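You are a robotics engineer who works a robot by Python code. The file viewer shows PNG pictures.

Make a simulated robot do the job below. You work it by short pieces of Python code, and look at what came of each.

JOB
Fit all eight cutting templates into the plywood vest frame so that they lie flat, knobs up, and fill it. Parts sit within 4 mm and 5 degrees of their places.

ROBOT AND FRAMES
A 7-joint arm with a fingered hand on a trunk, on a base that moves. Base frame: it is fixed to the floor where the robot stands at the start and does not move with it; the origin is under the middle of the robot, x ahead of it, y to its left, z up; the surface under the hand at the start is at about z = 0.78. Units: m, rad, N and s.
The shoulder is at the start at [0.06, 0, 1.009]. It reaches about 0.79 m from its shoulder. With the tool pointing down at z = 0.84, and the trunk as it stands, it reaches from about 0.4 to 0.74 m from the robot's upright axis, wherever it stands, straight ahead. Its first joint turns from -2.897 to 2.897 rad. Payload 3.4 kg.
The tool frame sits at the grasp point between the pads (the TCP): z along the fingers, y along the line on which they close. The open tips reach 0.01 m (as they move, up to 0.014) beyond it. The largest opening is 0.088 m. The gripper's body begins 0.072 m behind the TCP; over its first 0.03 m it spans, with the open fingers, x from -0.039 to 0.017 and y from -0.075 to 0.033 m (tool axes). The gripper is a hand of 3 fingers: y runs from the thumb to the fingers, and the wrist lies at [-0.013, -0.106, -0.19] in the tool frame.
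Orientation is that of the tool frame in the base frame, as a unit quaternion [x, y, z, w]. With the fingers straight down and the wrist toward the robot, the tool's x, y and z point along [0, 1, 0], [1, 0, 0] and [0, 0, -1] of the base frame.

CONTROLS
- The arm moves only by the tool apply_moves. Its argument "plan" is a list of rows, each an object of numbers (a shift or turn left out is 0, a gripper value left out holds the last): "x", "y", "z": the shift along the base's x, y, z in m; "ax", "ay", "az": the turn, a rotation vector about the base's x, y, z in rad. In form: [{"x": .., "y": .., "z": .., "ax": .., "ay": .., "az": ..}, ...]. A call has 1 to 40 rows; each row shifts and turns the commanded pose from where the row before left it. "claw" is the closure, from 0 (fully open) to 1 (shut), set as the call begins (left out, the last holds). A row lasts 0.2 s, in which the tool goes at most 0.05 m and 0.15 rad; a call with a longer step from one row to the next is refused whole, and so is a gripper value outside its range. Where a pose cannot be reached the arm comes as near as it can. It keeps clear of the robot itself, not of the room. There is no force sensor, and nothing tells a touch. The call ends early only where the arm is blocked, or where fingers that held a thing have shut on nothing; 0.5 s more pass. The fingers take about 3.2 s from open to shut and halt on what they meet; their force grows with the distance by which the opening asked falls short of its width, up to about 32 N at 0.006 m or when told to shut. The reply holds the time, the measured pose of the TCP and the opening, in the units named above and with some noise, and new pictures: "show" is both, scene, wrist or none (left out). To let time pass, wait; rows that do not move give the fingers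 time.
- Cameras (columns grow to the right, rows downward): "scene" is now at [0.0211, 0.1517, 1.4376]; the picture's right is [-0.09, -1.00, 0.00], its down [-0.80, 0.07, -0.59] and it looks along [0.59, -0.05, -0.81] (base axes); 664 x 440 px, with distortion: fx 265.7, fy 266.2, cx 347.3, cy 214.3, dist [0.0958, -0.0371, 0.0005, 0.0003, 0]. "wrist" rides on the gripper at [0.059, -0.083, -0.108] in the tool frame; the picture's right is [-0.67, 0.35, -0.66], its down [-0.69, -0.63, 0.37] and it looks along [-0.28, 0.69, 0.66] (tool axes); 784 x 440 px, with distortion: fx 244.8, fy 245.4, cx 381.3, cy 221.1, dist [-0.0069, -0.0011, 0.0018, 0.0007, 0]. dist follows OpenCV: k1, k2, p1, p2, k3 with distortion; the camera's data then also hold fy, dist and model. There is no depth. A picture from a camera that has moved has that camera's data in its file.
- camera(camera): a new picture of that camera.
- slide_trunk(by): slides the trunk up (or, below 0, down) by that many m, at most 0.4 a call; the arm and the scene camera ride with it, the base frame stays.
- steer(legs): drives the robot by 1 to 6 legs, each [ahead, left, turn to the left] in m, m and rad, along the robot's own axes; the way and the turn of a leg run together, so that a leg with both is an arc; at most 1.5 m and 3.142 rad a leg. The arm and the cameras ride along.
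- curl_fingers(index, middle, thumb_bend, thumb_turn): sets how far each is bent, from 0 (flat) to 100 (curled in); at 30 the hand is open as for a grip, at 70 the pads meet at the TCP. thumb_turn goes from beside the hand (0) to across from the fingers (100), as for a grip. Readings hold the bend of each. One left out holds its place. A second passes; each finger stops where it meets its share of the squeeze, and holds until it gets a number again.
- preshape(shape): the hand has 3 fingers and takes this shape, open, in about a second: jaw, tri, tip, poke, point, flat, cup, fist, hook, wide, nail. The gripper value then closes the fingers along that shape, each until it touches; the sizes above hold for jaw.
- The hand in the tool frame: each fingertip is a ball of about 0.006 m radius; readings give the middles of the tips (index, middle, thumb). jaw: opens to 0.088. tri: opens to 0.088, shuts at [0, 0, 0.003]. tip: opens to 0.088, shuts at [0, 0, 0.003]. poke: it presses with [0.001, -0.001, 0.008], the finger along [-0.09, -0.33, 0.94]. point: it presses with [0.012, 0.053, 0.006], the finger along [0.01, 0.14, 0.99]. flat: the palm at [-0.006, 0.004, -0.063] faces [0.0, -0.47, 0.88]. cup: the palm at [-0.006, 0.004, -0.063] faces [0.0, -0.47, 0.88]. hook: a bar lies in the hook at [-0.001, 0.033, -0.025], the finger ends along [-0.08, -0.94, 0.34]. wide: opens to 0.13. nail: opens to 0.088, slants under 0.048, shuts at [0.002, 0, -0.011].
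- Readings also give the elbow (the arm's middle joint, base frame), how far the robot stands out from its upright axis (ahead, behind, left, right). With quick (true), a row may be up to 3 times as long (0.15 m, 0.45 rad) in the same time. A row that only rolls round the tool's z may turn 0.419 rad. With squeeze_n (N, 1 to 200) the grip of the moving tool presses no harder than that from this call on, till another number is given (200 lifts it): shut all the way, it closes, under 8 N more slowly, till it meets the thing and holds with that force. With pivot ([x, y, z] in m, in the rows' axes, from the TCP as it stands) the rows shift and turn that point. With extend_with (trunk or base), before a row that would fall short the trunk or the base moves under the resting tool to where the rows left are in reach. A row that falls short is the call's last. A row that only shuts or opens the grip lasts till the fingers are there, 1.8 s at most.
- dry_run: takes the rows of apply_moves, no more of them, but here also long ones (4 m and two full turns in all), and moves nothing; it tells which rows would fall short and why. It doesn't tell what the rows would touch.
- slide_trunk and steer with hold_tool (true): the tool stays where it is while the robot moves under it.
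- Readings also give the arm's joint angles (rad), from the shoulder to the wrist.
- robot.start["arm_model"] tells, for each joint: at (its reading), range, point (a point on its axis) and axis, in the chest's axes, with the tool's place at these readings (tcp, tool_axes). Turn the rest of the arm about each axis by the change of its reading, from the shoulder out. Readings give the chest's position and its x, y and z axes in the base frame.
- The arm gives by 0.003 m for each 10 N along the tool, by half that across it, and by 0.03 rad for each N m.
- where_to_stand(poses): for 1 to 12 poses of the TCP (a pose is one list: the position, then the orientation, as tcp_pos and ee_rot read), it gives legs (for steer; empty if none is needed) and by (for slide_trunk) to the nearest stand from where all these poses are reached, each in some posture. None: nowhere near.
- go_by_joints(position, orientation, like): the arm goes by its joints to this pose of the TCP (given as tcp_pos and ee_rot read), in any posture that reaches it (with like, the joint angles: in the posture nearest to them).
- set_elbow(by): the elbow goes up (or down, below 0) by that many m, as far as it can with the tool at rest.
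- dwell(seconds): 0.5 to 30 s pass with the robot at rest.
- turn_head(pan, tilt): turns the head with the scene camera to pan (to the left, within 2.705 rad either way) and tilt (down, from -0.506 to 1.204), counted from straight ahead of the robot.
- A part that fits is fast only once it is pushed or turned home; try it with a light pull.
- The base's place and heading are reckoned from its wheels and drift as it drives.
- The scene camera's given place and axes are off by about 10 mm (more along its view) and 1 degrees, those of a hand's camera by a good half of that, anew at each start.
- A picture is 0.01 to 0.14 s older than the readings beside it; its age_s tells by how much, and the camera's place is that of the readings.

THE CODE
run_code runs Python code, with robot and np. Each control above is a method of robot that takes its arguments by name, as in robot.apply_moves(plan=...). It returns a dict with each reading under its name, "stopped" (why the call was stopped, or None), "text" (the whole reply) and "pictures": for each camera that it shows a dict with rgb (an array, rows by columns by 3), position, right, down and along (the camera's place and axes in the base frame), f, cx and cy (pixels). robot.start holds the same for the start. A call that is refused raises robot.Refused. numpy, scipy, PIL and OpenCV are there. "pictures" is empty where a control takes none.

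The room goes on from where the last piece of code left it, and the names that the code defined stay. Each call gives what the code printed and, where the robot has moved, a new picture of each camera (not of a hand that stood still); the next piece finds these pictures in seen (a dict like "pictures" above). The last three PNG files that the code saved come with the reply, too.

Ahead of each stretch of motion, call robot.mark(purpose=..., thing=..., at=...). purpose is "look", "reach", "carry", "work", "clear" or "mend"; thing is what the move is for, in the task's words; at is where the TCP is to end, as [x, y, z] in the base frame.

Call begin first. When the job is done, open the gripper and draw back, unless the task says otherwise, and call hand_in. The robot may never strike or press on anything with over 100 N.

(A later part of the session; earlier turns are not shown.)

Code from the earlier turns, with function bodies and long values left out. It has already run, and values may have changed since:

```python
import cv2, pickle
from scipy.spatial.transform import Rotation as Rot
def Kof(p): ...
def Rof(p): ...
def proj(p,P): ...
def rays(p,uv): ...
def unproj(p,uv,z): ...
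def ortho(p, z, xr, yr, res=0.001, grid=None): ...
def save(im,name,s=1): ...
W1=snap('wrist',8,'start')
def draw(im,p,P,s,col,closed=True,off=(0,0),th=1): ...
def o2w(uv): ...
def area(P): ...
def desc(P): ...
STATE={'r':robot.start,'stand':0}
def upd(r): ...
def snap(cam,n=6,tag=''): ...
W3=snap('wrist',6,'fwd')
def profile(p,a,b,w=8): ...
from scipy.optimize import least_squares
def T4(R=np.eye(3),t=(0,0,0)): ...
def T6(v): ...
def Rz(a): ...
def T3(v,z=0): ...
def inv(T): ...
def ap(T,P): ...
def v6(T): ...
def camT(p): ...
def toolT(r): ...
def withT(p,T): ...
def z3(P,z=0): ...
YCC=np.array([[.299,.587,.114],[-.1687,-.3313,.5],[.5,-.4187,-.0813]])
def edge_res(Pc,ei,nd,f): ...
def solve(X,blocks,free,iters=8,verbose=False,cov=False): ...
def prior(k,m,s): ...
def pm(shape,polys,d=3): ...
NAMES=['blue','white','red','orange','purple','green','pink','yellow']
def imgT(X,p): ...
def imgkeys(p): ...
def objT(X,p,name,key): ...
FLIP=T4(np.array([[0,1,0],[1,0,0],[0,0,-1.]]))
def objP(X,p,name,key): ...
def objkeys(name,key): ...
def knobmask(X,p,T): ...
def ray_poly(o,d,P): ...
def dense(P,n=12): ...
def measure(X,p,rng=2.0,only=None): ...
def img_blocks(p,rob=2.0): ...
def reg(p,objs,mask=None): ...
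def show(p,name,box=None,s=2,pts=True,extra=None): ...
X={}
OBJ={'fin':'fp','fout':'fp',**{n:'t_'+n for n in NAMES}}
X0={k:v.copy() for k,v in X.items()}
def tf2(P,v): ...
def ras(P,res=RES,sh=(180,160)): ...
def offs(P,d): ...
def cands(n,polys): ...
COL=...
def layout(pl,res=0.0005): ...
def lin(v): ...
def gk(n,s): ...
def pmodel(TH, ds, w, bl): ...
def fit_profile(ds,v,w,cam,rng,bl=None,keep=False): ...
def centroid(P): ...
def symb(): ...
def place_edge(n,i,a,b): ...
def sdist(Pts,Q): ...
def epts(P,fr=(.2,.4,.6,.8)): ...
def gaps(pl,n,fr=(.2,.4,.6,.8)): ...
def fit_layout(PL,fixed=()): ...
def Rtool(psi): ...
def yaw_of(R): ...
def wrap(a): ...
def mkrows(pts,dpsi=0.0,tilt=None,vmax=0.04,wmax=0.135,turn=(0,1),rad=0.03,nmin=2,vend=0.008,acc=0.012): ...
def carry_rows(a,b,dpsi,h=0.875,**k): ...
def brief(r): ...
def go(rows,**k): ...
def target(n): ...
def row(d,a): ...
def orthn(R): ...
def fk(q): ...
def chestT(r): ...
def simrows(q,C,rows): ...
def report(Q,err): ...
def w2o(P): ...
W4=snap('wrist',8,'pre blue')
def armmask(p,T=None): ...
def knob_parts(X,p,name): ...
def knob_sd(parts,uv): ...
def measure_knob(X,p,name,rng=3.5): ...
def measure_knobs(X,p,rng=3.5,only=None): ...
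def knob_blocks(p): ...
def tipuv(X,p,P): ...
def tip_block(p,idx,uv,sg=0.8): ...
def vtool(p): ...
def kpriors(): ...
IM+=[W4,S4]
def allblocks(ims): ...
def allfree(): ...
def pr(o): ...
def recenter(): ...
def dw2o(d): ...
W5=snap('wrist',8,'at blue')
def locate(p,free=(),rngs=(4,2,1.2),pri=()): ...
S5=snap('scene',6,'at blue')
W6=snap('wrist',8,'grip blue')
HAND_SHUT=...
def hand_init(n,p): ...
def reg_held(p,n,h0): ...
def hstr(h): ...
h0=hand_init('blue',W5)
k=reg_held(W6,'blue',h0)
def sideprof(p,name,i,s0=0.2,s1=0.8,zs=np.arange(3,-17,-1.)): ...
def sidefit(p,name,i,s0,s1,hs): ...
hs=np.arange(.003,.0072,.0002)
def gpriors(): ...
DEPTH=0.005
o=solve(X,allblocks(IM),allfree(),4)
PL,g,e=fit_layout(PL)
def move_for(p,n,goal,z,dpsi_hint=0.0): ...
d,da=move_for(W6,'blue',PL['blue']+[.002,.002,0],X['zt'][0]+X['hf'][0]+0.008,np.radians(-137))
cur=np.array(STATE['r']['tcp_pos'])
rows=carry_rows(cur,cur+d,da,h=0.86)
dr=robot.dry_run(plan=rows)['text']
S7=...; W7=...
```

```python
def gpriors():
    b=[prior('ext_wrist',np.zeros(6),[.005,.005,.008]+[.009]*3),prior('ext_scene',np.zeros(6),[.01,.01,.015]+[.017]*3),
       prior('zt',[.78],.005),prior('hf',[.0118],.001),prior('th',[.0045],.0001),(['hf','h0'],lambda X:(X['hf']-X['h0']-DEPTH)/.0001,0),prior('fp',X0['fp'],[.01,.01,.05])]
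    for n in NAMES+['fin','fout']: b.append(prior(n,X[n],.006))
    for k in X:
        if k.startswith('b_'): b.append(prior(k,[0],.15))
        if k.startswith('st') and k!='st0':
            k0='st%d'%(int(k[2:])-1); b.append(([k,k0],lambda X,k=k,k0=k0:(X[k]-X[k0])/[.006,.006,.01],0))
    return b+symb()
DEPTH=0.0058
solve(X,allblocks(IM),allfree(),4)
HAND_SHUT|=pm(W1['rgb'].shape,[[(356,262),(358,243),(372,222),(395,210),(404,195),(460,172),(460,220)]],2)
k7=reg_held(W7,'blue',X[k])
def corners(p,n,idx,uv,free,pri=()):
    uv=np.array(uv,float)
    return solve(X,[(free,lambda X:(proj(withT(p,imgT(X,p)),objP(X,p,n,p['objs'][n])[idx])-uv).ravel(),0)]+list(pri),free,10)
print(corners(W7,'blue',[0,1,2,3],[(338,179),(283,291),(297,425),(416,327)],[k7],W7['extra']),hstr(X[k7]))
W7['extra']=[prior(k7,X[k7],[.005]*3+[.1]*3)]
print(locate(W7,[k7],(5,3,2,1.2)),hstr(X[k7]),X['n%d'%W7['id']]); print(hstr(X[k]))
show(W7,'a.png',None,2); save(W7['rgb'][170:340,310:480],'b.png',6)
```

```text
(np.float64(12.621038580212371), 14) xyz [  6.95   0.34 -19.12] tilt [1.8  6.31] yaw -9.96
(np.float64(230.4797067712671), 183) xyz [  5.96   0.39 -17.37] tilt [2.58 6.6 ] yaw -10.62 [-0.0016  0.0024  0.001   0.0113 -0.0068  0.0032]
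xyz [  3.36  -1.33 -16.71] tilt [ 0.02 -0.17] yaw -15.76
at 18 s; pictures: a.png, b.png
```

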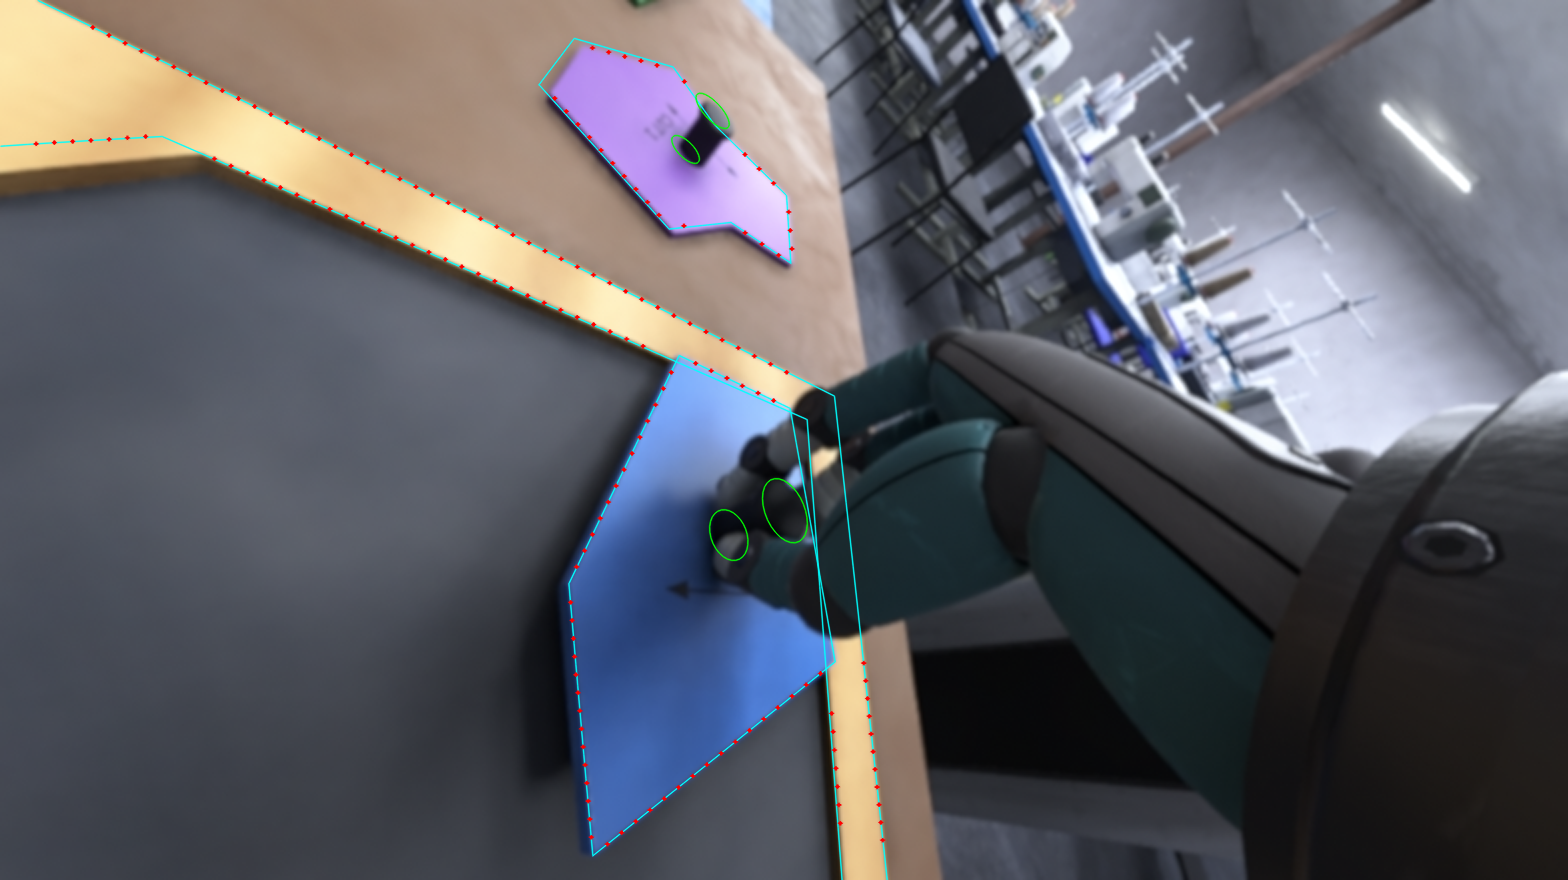

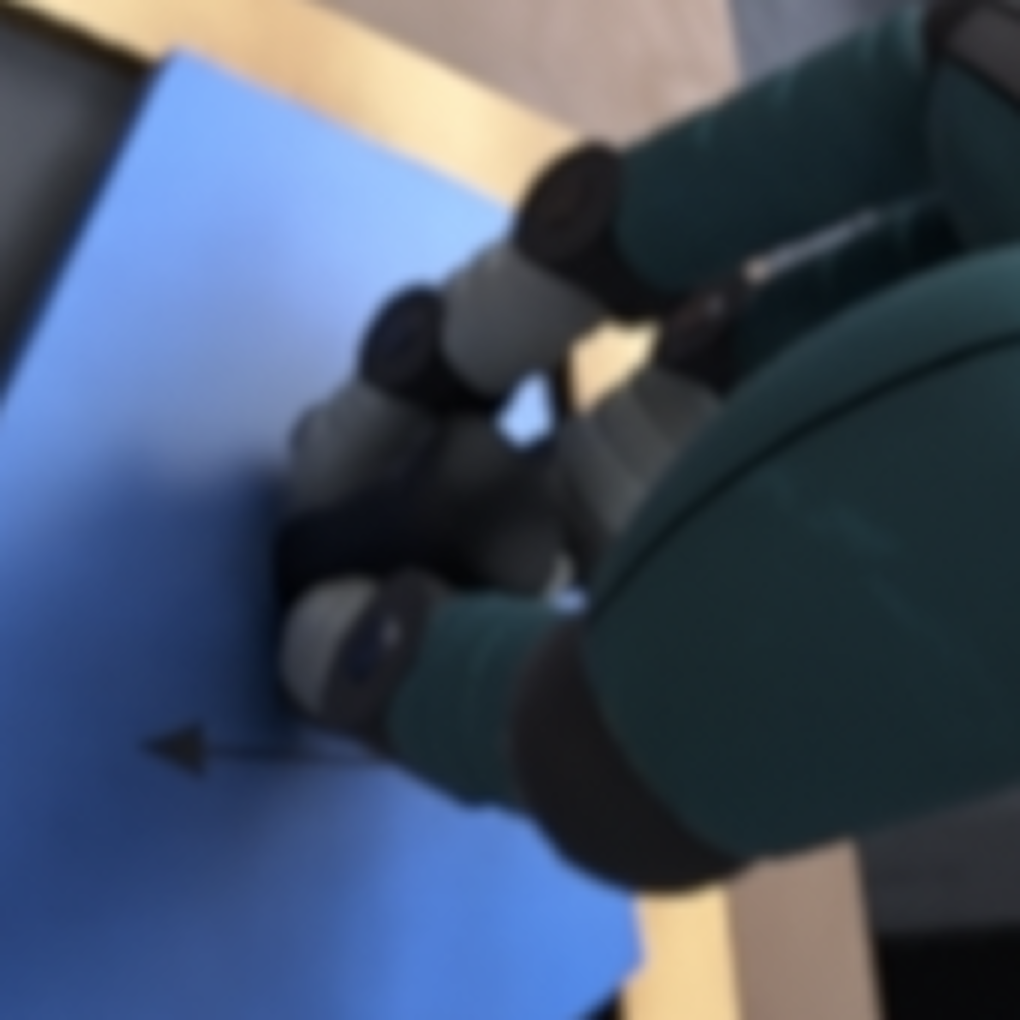

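```python
YI=np.linalg.inv(YCC)
def okcol(name,m):
    top,mid,bg=m['C']@YI.T
    if name in('fin','fout'):
        return top[0]>150 and top[0]>top[2]*1.2 and 0.68<top[1]/top[0]<1.02 and (m['kind']=='gap' or m['C'][0,0]>1.18*m['C'][2,0] or (m['w']>3 and m['C'][0,0]>1.6*m['C'][1,0])) and not (bg[0]>215 and bg[0]-bg[2]>70 and m['kind']!='gap')
    ref=np.array(COL[name],float); a=(YCC@top)[1:]; b=(YCC@ref)[1:]
    if name=='white': return top.min()>150 and np.linalg.norm(a)<18
    c=m['C'][2,1:]
    return a@b/np.linalg.norm(a)/np.linalg.norm(b)>0.85 and np.linalg.norm(a)>10 and (m['kind']=='gap' or (a-c)@b/np.linalg.norm(b)>0.35*np.linalg.norm(a))
_measure=measure
def measure(X,p,rng=2.0,only=None):
    _measure(X,p,rng,only)
    for n in list(p['M']):
        p['M'][n]=[m for m in p['M'][n] if okcol(n,m)]
        if not p['M'][n]: del p['M'][n]
X['n%d'%W7['id']][:]=0
W7['nsig']=[.004]*3+[.005]*3
print(locate(W7,[k7],(10,8,5,3,2,1.2)),hstr(X[k7]),X['n%d'%W7['id']])
del W7['nsig']
IM.append(W7)
reg(S7,{n:v for n,v in OBJ.items() if n!='blue'},armmask(S7)); locate(S7,rngs=(2,1.2)); IM.append(S7)
for it in range(2):
    for p in IM: measure(X,p,1.2); measure_knobs(X,p,only=[n for n in NAMES if p['objs'].get(n,'h')[0]!='h'])
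    o=solve(X,allblocks(IM),allfree(),6,cov=True); recenter()
pr(o)
for p in IM: print(X['n%d'%p['id']])
def held_state(p,n):
    To=inv(T3(X['fp'],X['zt'][0]+X['h0'][0]))@objT(X,p,n,p['objs'][n]); th=np.arctan2(To[1,0]-To[0,1],To[0,0]+To[1,1])
    print(n,'err mm',((To[:2,3]-PL[n][:2])*1000).round(2),'deg %.2f'%np.degrees(wrap(th-PL[n][2])),'z above floor %.2f'%(To[2,3]*1000),'normal deg',np.degrees(To[:2,2]).round(2),'corner z',(ap(To,z3(X[n]))[:,2]*1000).round(1))
    return To,th
held_state(W7,'blue'); print(hstr(X[k7]),hstr(o[2][k7]));print(hstr(X[k]))
show(W7,'a.png',None,2)
```

```text
(np.float64(151.7203028691389), 179) xyz [  5.97   0.39 -17.37] tilt [2.58 6.61] yaw -10.62 [ 0.0008  0.0042  0.0018  0.0205 -0.0185  0.0033]
(np.float64(412.66602235261905), 2260)
ext_wrist [ 0.0022 -0.0001  0.0048 -0.005  -0.0066 -0.    ] [0.0007 0.0006 0.0011 0.0016 0.0011 0.0016]
ext_scene [-0.0034  0.0015  0.0171 -0.016  -0.0029 -0.001 ] [0.0012 0.0012 0.0016 0.0013 0.0017 0.0019]
zt [0.7807] [0.0012]
hf [0.0118] [0.0001]
h0 [0.006] [0.0002]
th [0.0045] [0.0001]
kh [0.0277] [0.0002]
hh [0.0038] [0.0003]
kr [0.008  0.0094] [0.0001 0.0001]
fp [ 0.488   0.0084 -0.0402] [0.0006 0.0006 0.0019]
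st1 [ 0.0008 -0.002  -0.0013] [0.0007 0.0008 0.0012]
b_wrist_white [0.0696] [0.0807]
b_wrist_all [0.0086] [0.0209]
b_scene_white [-0.0953] [0.0499]
b_scene_all [-0.0429] [0.0151]
bk_wrist_white [-0.2145] [0.0543]
bk_wrist_all [0.0255] [0.0494]
bk_scene_white [-0.0652] [0.0712]
bk_scene_all [0.068] [0.0348]
[ 0.0004 -0.0004  0.0006  0.0001 -0.0002  0.0003]
[ 0.0008 -0.0002  0.0004  0.0006  0.0007  0.0001]
[-0.0003 -0.0002  0.0006  0.0004  0.0007 -0.0006]
[-0.     -0.0002 -0.0011 -0.0004  0.0001 -0.0003]
[ 0.0001  0.     -0.     -0.0002 -0.0003 -0.    ]
[ 0.0013  0.0004  0.0004 -0.0006 -0.0013  0.0001]
[-0.0003  0.0006 -0.0012 -0.0003  0.0004 -0.0004]
[-0.0003  0.0002 -0.0004 -0.0001  0.0001  0.0001]
[-0.0006 -0.0001  0.0013 -0.0001  0.0002  0.0001]
[-0.0001  0.0003 -0.0003 -0.      0.      0.0002]
[-0.0006 -0.0001  0.0011 -0.0002 -0.0002  0.0007]
[-0.0003  0.0002 -0.0011  0.0003 -0.0001 -0.0002]
[ 0.0002  0.     -0.0003 -0.0004 -0.0003  0.    ]
blue err mm [5.04 1.85] deg 5.20 z above floor 11.81 normal deg [-5.55 -4.5 ] corner z [ 9.  18.3 21.  10.1  3. ]
xyz [  2.88   1.52 -15.36] tilt [2.56 6.57] yaw -10.62 xyz [0.58 0.6  1.12] tilt [0.15 0.12] yaw 0.09
xyz [  0.29  -0.21 -14.54] tilt [ 0.03 -0.18] yaw -15.78
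at 18 s; pictures: a.png
```

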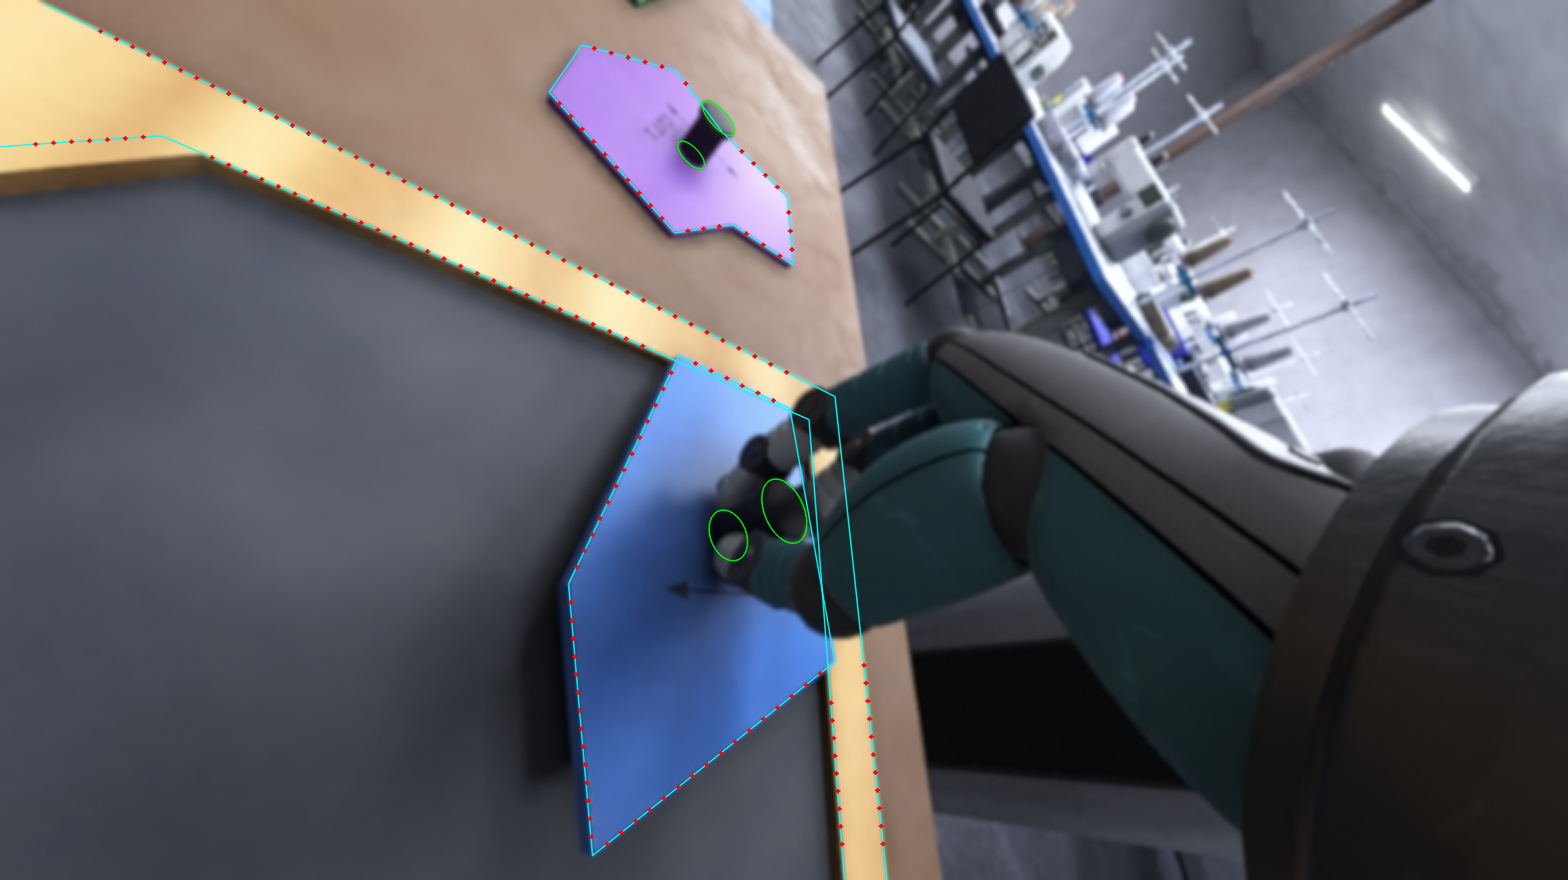

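```python
save(W7['rgb'][20:140,0:220],'a.png',5)
def fortho(p,z=None,res=0.0004,xr=(-0.04,0.36),yr=(-0.18,0.18),pl=None):
    q=withT(p,inv(T3(X['fp']))@imgT(X,p)); z=X['zt'][0]+X['hf'][0] if z is None else z
    im=ortho(q,z,xr,yr,res).copy()
    f=lambda P:np.round(np.c_[(yr[1]-P[:,1])/res,(xr[1]-P[:,0])/res]*16).astype(np.int32)
    for P in ([X['fin'],X['fout']] if pl is None else pl): cv2.polylines(im,[f(P)],True,(0,255,255),1,cv2.LINE_AA,4)
    return im
save(np.concatenate([fortho(W7,res=.0005),fortho(W4,res=.0005)],1),'b.png')
save(np.concatenate([fortho(W3,res=.0005),fortho(S5,res=.0005)],1),'c.png')
print(desc(X['fin']))
```

```text
<0:90.0> 195.8 <1:129.0> 34.2 <2:217.4> 34.0 <3:199.1> 49.5 <4:106.4> 58.7 <5:89.9> 43.5 <6:221.8> 44.3 <7:232.9> 44.3 <8:221.8> 43.4 <9:89.9> 58.7 <10:106.4> 49.5 <11:199.1> 34.0 <12:217.5> 34.3 <13:128.8> 195.7 <14:90.1> 280.1
at 18 s; pictures: a.png, b.png, c.png
```

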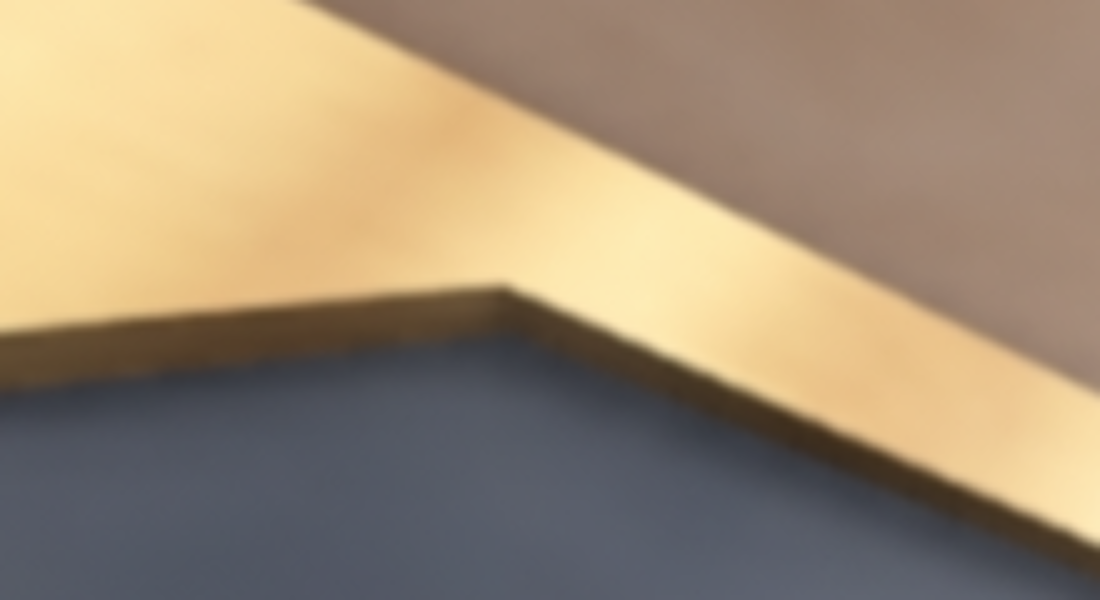

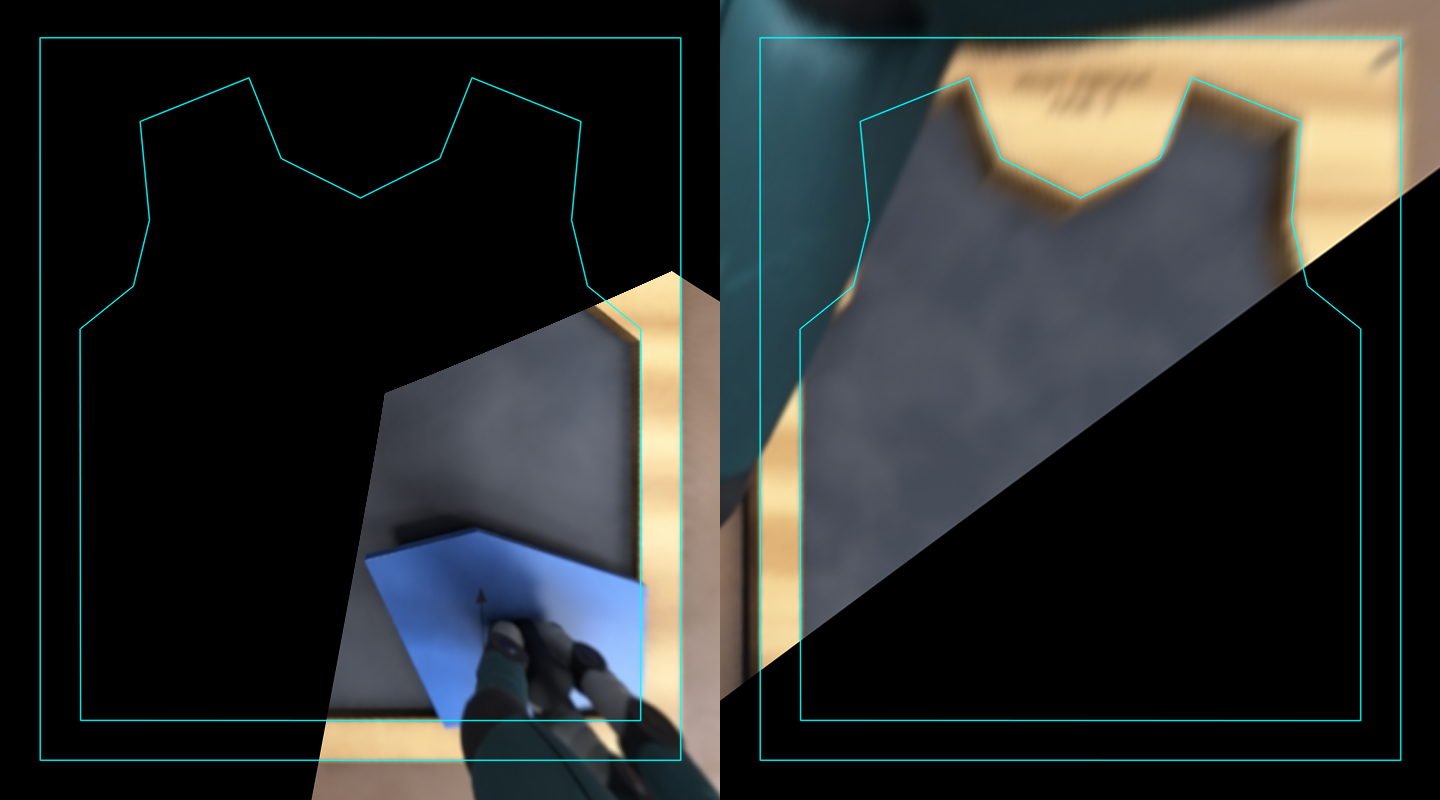

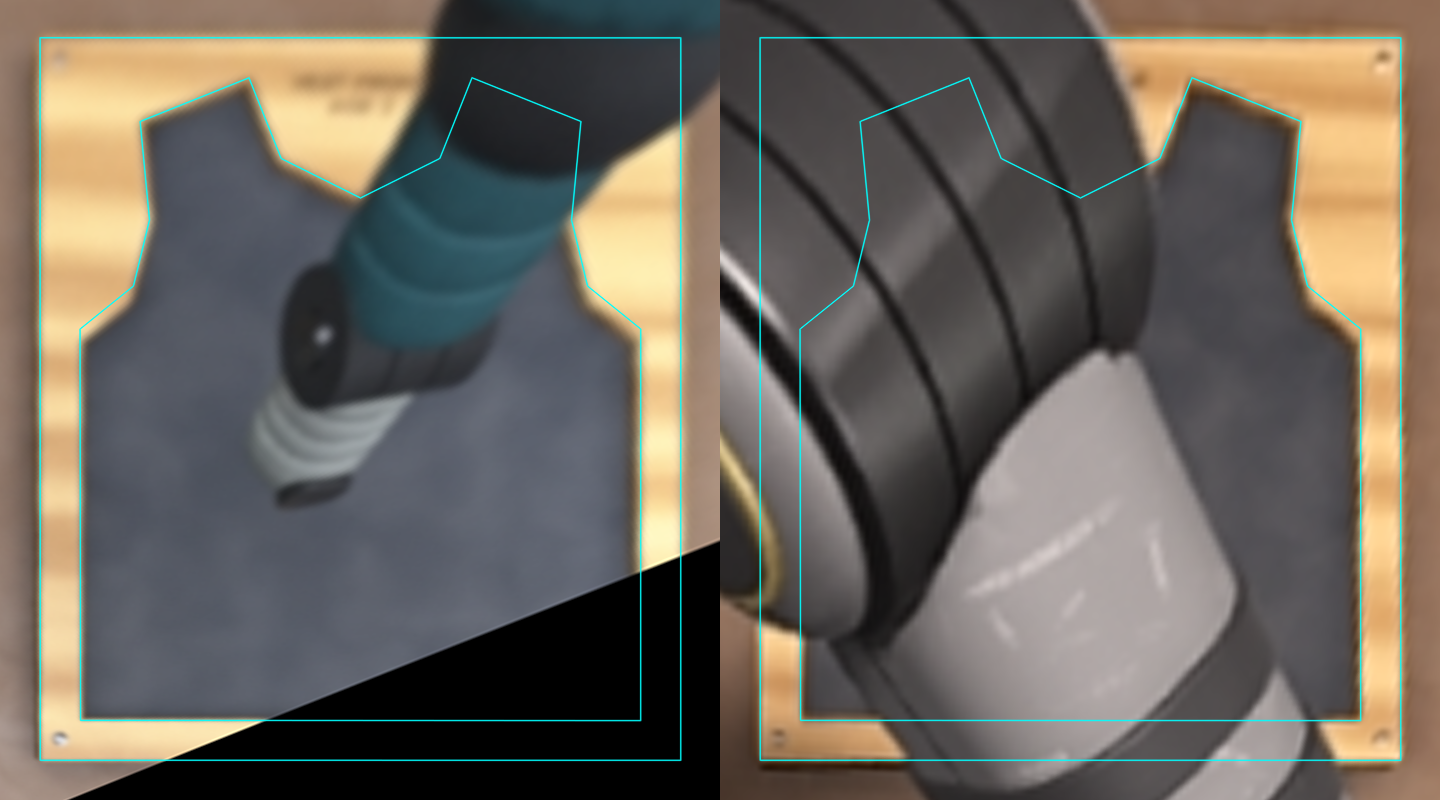

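```python
_okcol=okcol
def okcol(name,m):
    if m['w']>2 and m['C'][1,0]>(0.75 if name in('fin','fout') else 0.9)*m['C'][0,0]: return False
    return _okcol(name,m)
X['fin'][1]=[.190,-.140];X['fin'][13]=[.190,.140];X['fin'][2]=[.2105,-.115];X['fin'][12]=[.2105,.115]
def fullba(its=2,ims=None):
    for it in range(its):
        for p in (ims or IM): measure(X,p,1.2); measure_knobs(X,p,only=[n for n in NAMES if p['objs'].get(n,'h')[0]!='h'])
        o=solve(X,allblocks(IM),allfree(),6,cov=True); recenter()
    return o
o=fullba(); pr(o)
for n in NAMES+['fin']: print(n,round(area(X[n])*1e6),desc(X[n]),o[2][n].max()*1000)
PL,g,e=fit_layout(PL); print(g,e)
for n in NAMES: print(n,(gaps(PL,n)*1000).round(1))
held_state(W7,'blue'); print(hstr(X[k7]),hstr(o[2][k7]));print(hstr(X[k]))
show(W7,'a.png',None,2); show(S7,'b.png',(320,170,480,300),8,extra=[(objP(X,W7,'blue',k7),(255,255,0))])
```

```text
(np.float64(399.2226173657165), 2268)
ext_wrist [ 0.0022 -0.      0.004  -0.0052 -0.0067 -0.0006] [0.0007 0.0006 0.0011 0.0016 0.0011 0.0016]
ext_scene [-0.0036  0.0013  0.0165 -0.0167 -0.0029 -0.0016] [0.0012 0.0011 0.0016 0.0013 0.0016 0.0019]
zt [0.7811] [0.0012]
hf [0.0119] [0.0001]
h0 [0.0061] [0.0002]
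th [0.0045] [0.0001]
kh [0.0277] [0.0002]
hh [0.0038] [0.0003]
kr [0.008  0.0094] [0.0001 0.0001]
fp [ 0.4871  0.0086 -0.0398] [0.0006 0.0006 0.0019]
st1 [ 0.0004 -0.0019 -0.0014] [0.0007 0.0008 0.0012]
b_wrist_white [0.0737] [0.0809]
b_wrist_all [-0.0023] [0.0198]
b_scene_white [-0.0958] [0.0499]
b_scene_all [-0.0512] [0.0143]
bk_wrist_white [-0.2182] [0.054]
bk_wrist_all [0.0367] [0.0495]
bk_scene_white [-0.0632] [0.0712]
bk_scene_all [0.073] [0.0349]
blue 9198 <0:113.6> 86.8 <1:147.7> 49.6 <2:79.7> 91.1 <3:109.0> 99.0 <4:90.0> 58.8 0.8379272725106772
white 10192 <0:85.2> 107.2 <1:91.4> 96.0 <2:90.6> 101.2 <3:92.9> 99.8 1.0375989828240684
red 8095 <0:110.7> 85.1 <1:85.6> 103.8 <2:72.9> 108.7 <3:90.9> 68.0 1.6240411132424253
orange 11451 <0:65.3> 131.4 <1:125.9> 31.7 <2:137.2> 78.6 <3:84.8> 105.3 <4:126.8> 89.9 4.724498605035794
purple 10640 <0:106.3> 44.3 <1:222.8> 42.4 <2:90.3> 57.4 <3:104.4> 50.3 <4:200.6> 40.1 <5:104.0> 61.9 <6:139.2> 47.8 <7:112.3> 70.2 2.0264032483815653
green 8568 <0:124.4> 81.3 <1:106.2> 105.6 <2:59.6> 104.0 <3:131.5> 58.0 <4:118.3> 29.4 4.426842795163022
pink 10022 <0:219.2> 59.9 <1:105.3> 53.5 <2:98.5> 44.3 <3:213.4> 40.5 <4:129.0> 70.2 <5:68.3> 134.3 <6:66.3> 28.9 5.719419553164878
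yellow 6699 <0:63.2> 112.1 <1:76.9> 93.6 <2:82.9> 58.7 <3:137.0> 79.4 5.820336160832132
fin 76784 <0:90.0> 190.1 <1:128.7> 31.9 <2:217.7> 41.3 <3:199.0> 49.4 <4:106.5> 58.7 <5:89.7> 43.4 <6:222.0> 44.4 <7:232.9> 44.4 <8:222.0> 43.4 <9:89.7> 58.7 <10:106.5> 49.4 <11:199.0> 41.3 <12:217.7> 32.0 <13:128.6> 190.0 <14:90.1> 280.0 1.967591242038524
0.0008427524443410115 0.9146120821763061
blue [ 1.4  1.1  0.9  0.6  1.2  0.9  0.7  0.4  0.1  0.4  0.8  1.2  1.7  1.3  0.9  0.5  0.6  0.3  0.1 -0.2]
white [ 0.1  0.5  0.9  1.3  0.5  1.5  0.9  1.   0.9  0.8  0.6  0.5  3.5 -1.6  0.3  0.9]
red [ 0.2  0.5  0.8  1.   0.7  0.8  0.8  0.9  0.7  0.4  0.  -0.3  1.5  1.1  0.7  0.3]
orange [ 0.5  0.9  1.2  1.5 -0.3  0.1  0.5  0.9  2.2  1.6  1.1  0.6  1.3  0.9  0.5  0.1  0.6  0.8  1.1  1.4]
purple [1.3 1.3 1.3 1.3 1.  0.9 0.8 0.6 1.2 0.9 0.6 0.3 0.8 0.9 1.  1.1 1.2 1.1 0.9 0.8 0.8 0.9 1.  1.1 1.1 1.  0.9 0.8 0.2 0.7 1.2 1.6]
green [ 1.8  1.2  0.6  0.   0.9  0.8  0.8  0.7  0.5  0.6  0.8  0.9  1.1  1.   0.9  0.8  1.3  0.7  0.1 -0.6]
pink [ 1.2  1.1  1.   0.9  1.4  1.5  1.7  1.8  3.5  2.2  1.  -0.3  0.6  0.6  0.7  0.8  1.7  1.2  0.7  0.3  0.5  0.2  1.1  2.  -2.8 -0.8  1.1  3.1]
yellow [-1.3  0.   1.4  2.8  1.1  0.7  0.4 -0.  -2.   0.9  3.9  6.9  0.9  0.7  0.4  0.2]
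blue err mm [8.06 3.3 ] deg 5.08 z above floor 12.33 normal deg [-5.53 -4.53] corner z [ 9.5 18.8 21.6 10.7  3.5]
xyz [  2.28   1.72 -14.77] tilt [2.54 6.58] yaw -10.62 xyz [0.58 0.59 1.12] tilt [0.15 0.12] yaw 0.09
xyz [ -0.31  -0.02 -14.08] tilt [ 0.02 -0.18] yaw -15.77
at 18 s; pictures: a.png, b.png
```

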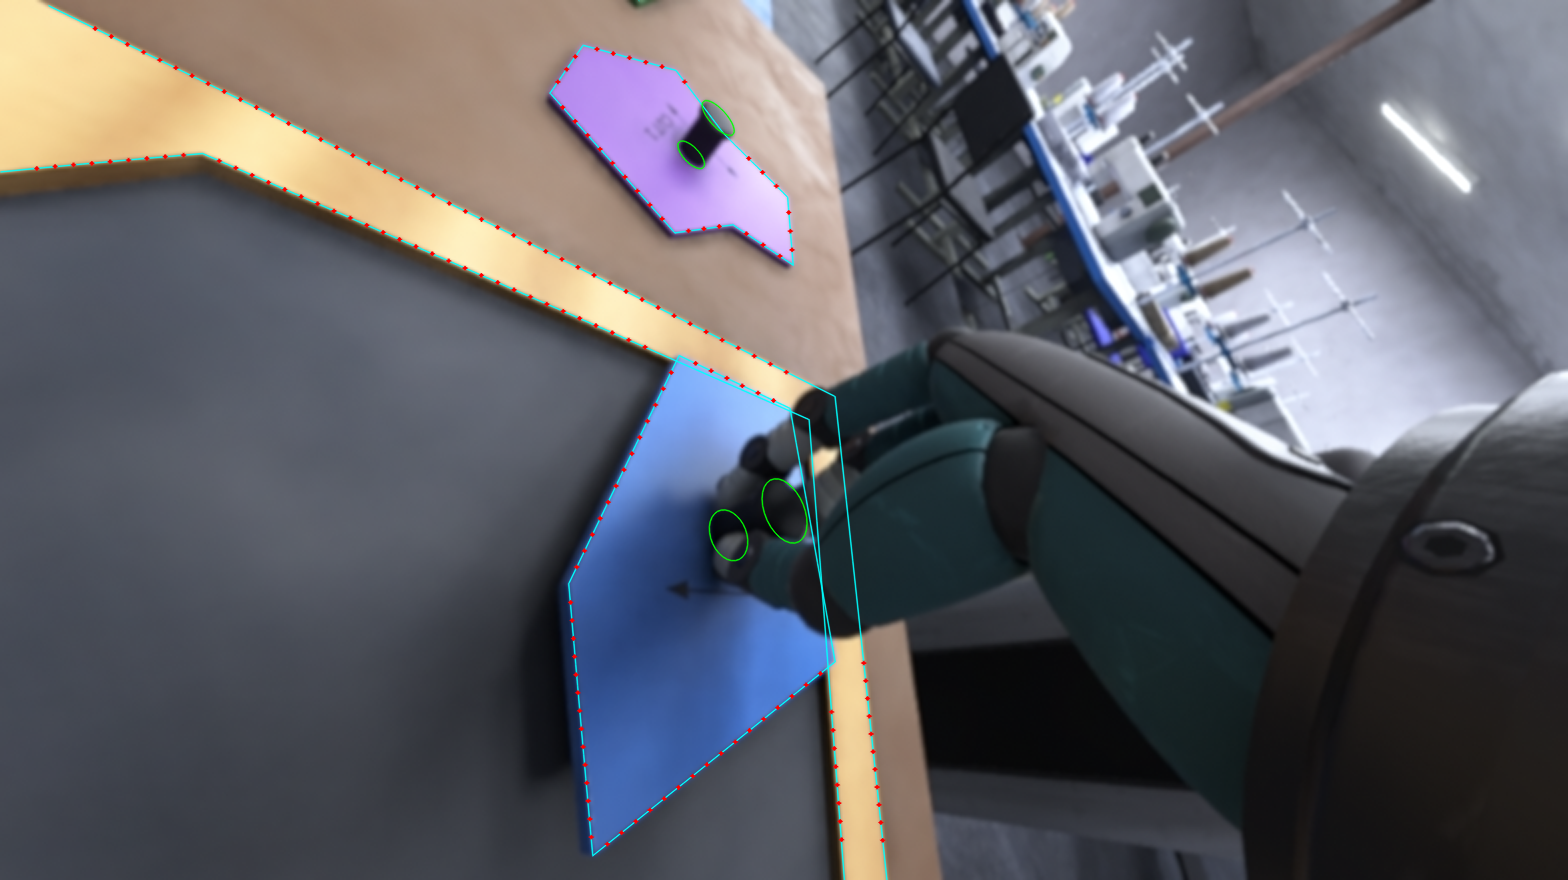

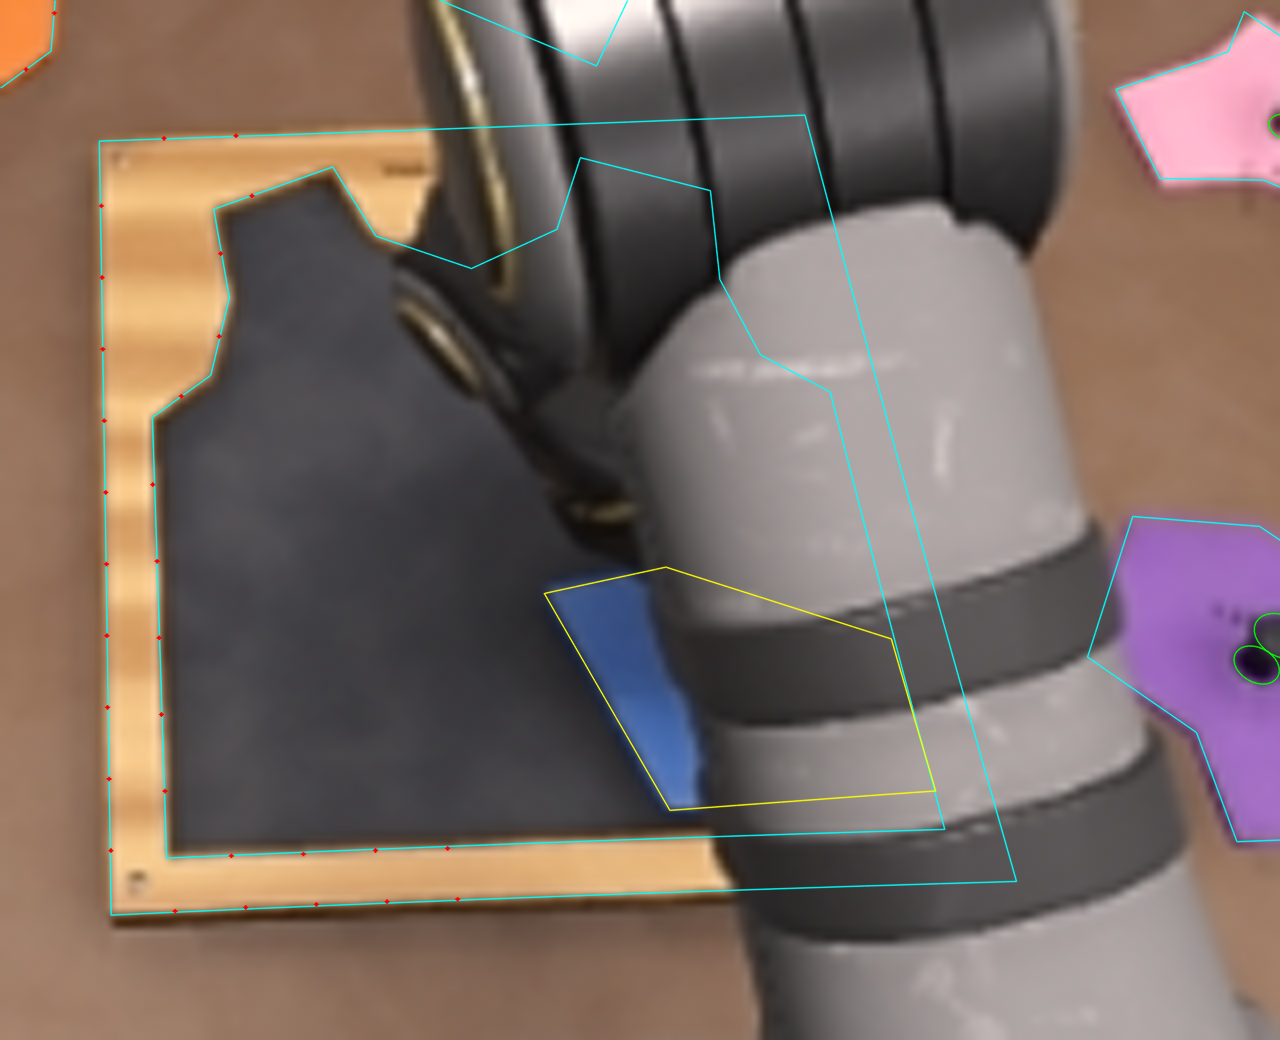

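```python
def delta_for(p,n,goal,z,level=1.0):
    To=objT(X,p,n,p['objs'][n]); V=vtool(p); G=T3(X['fp'],X['zt'][0]+X['h0'][0]+z)@T3(goal)
    w=Rot.from_matrix(G[:3,:3]@To[:3,:3].T).as_rotvec(); w[:2]*=level
    end=G[:3,3]+Rot.from_rotvec(w).apply(V[:3,3]-To[:3,3])
    return dw2o(end-V[:3,3]),dw2o(w)
def linrows(d,w=(0,0,0),n=3):
    return [dict(zip(['x','y','z','ax','ay','az'],[float(x)/n for x in np.r_[d,w]]))]*n
def look_held(n,prev,tag='',rngs=(4,2.5,1.5,1.2),nim=8):
    p=snap('wrist',nim,tag); k=reg_held(p,n,X[prev['objs'][n]]); p['extra']=[prior(k,X[k],[.005]*3+[.1]*3)]
    c=locate(p,[k],rngs); print('fit',c,'pose noise',X['n%d'%p['id']],{a:len(b) for a,b in p['M'].items()}); print(' hand:',hstr(X[k])); held_state(p,n)
    return p
def moved(p,q,d,w):
    A,B=vtool(p),vtool(q); print(' asked',(np.array(d)*1000).round(2),np.degrees(w).round(2),'got',(dw2o(B[:3,3]-A[:3,3])*1000).round(2),np.degrees(Rot.from_matrix(B[:3,:3]@A[:3,:3].T).as_rotvec()).round(2),'read',((np.array(q['state']['tcp_pos'])-p['state']['tcp_pos'])*1000).round(1))
def wall_pose(n,pairs,g,init):
    """pose with piece edges at gap g from lines (a,b) that have the free side on their left"""
    def f(v):
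        P=tf2(X[n],v);r=[]
        for i,(a,b) in pairs:
            t=(b-a)/np.linalg.norm(b-a); r+=list((P[[i,(i+1)%len(P)]]-a)@np.array([-t[1],t[0]])-g)
        return np.array(r)*1000
    o=least_squares(f,init,x_scale=[.001,.001,.02]); return o.x,o.fun
def wall(j): return X['fin'][j],X['fin'][(j+1)%15]
PL['blue'],e=wall_pose('blue',[(3,wall(14)),(4,wall(0))],0.0005,PL['blue']); print(PL['blue'],e)
d,w=delta_for(W7,'blue',PL['blue']+[.0025,.0025,0],0.002); print(d,np.degrees(w))
r=go(linrows(d,w,5))
W8=look_held('blue',W7); moved(W7,W8,d,w)
show(W8,'a.png',(180,80,500,440),3)
```

```text
[ 0.0436 -0.0781  3.9406] [-0.0099  0.0099  0.0166 -0.0166]
[-0.0047  0.0011 -0.0106] [-4.1287  5.862  -3.9103]
{'clock': 19.4, 'tcp_pos': [0.5325, -0.064, 0.8023], 'ee_rot': [0.95, -0.307, -0.041, 0.049], 'grip_width': 0.0027, 'bend': [63.0, 71.0, 65.0, 100.0], 'fingertips': [[0.0026, 0.0113, 0.0045], [-0.0091, 0.0013, 0.0035], [0.0, -0.011, 0.0025]], 'joint angles': [-0.309, 0.897, -0.229, 1.838, -0.387, 1.035, 2.599], 'elbow': [0.4408, 0.0625, 1.2486], 'robot x, y, heading': [0.1667, -0.0006, 0.004], 'chest position': [0.1648, 0.0021, 1.1088]} yaw -125.82
fit (np.float64(33.84399295318534), 191) pose noise [ 0.001   0.0009 -0.001  -0.0027  0.0002 -0.0006] {'fin': 48, 'fout': 51, 'blue': 49, 'purple': 31}
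 hand: xyz [  1.72   1.24 -14.58] tilt [1.27 5.17] yaw -14.19
blue err mm [3.58 3.03] deg -3.67 z above floor 1.38 normal deg [2.03 0.4 ] corner z [ 1.4 -0.6 -0.7  2.5  3.5]
 asked [ -4.7    1.06 -10.63] [-4.13  5.86 -3.91] got [ -3.5    0.77 -11.4 ] [-4.05  6.07 -3.96] read [ -3.6   1.3 -11.5]
at 19 s; pictures: scene, wrist, a.png
```

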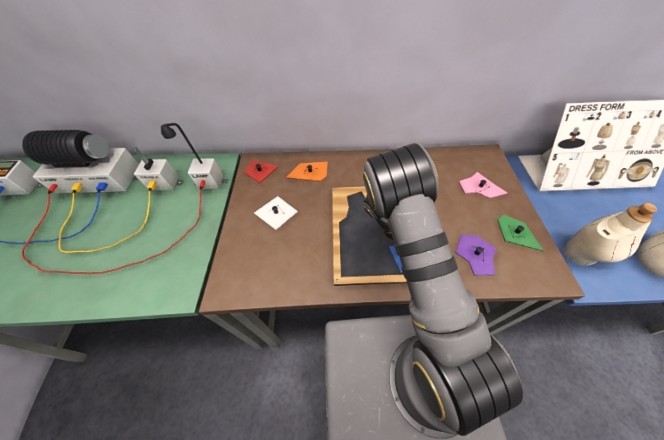

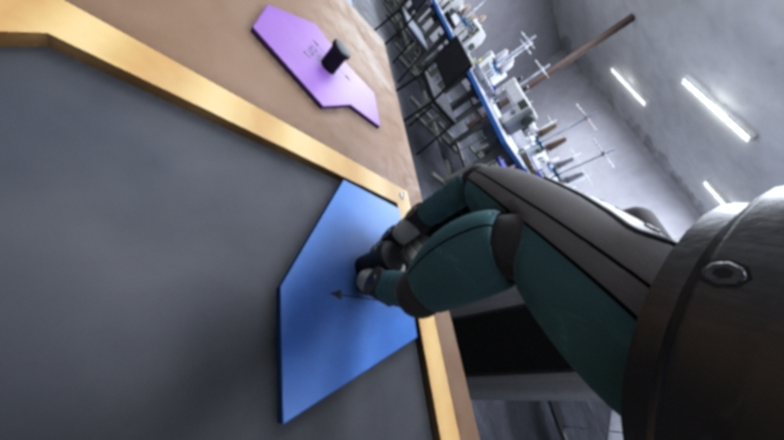

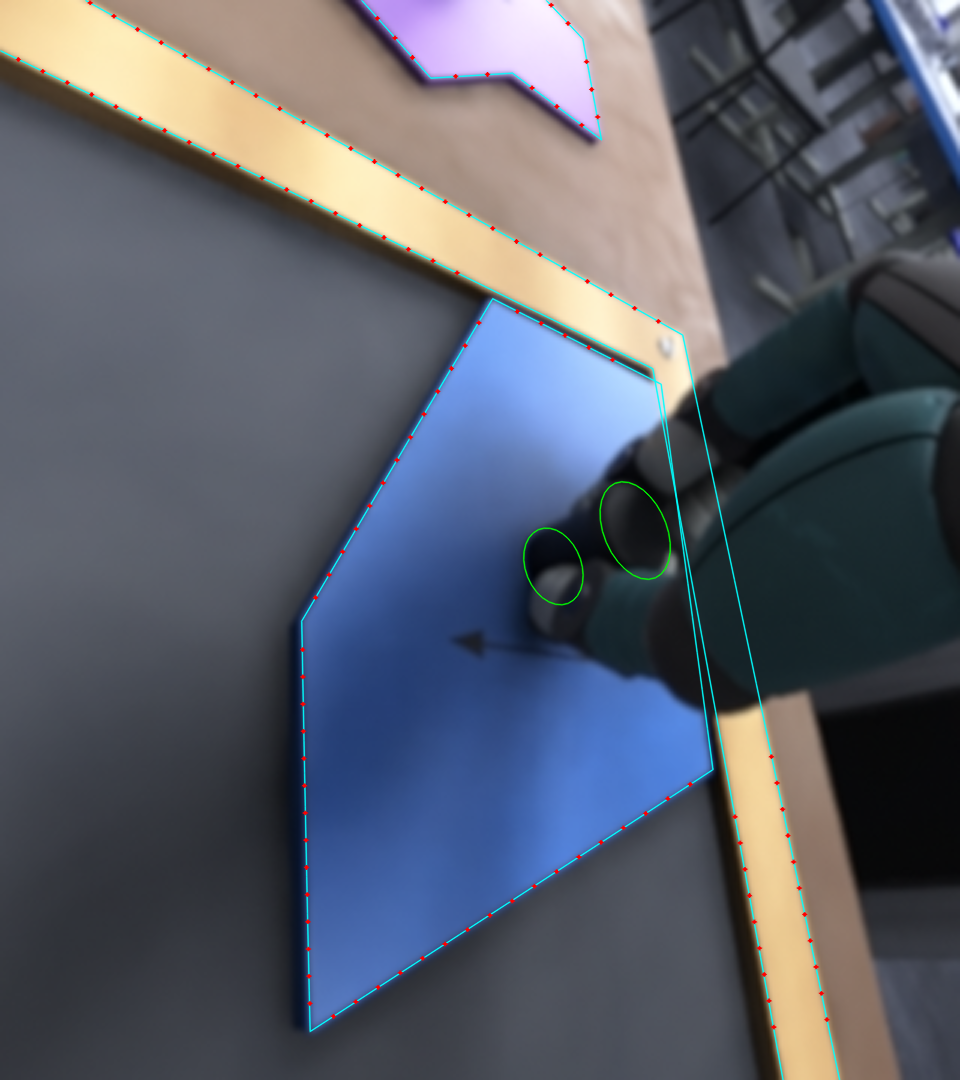

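```python
for i in range(3):
    r=upd(robot.dwell(seconds=0.5)); print(r['clock'],r['bend'],r['fingertips'],r['grip_width'],r['tcp_pos'])
    W9=look_held('blue',W8,nim=3)
```

```text
19.9 [64.0, 71.0, 65.0, 100.0] [[0.0063, 0.01, 0.0055], [-0.0092, 0.0021, 0.0044], [-0.0011, -0.012, 0.0019]] 0.001 [0.5325, -0.0637, 0.8024]
fit (np.float64(35.18861791508703), 190) pose noise [ 0.001   0.0009 -0.0011 -0.0026  0.0005 -0.0005] {'fin': 48, 'fout': 51, 'blue': 48, 'purple': 31}
 hand: xyz [  0.49   2.03 -15.21] tilt [1.93 6.11] yaw -4.25
blue err mm [4.78 3.8 ] deg 6.19 z above floor 0.62 normal deg [ 0.96 -0.03] corner z [ 0.2 -0.2  0.1  1.4  1.2]
20.4 [64.0, 71.0, 65.0, 100.0] [[0.0083, 0.0097, 0.0055], [-0.0089, 0.0017, 0.0025], [-0.0011, -0.0108, 0.0018]] 0.0018 [0.5326, -0.0627, 0.8034]
fit (np.float64(22.579860743584913), 171) pose noise [ 0.0015  0.0001 -0.0007 -0.002  -0.0008 -0.001 ] {'fin': 47, 'fout': 51, 'blue': 30, 'purple': 31}
 hand: xyz [  1.75   3.33 -12.59] tilt [1.78 9.44] yaw -5.05
blue err mm [5.55 2.67] deg 5.23 z above floor 3.24 normal deg [-0.76 -2.86] corner z [ 0.5  5.   7.3  4.3 -0.5]
20.9 [64.0, 71.0, 65.0, 100.0] [[0.0082, 0.0085, 0.0051], [-0.0097, 0.0024, 0.0029], [-0.0011, -0.0108, 0.0018]] 0.0014 [0.5326, -0.0627, 0.8034]
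fit (np.float64(22.47896841238511), 172) pose noise [ 0.0015  0.0001 -0.0006 -0.0019 -0.0008 -0.0009] {'fin': 47, 'fout': 51, 'blue': 31, 'purple': 31}
 hand: xyz [  1.56   2.98 -12.97] tilt [1.81 8.98] yaw -4.74
blue err mm [5.32 2.96] deg 5.51 z above floor 2.89 normal deg [-0.53 -2.45] corner z [ 0.5  4.3  6.3  3.9 -0.2]
at 21 s; pictures: scene, wrist
```

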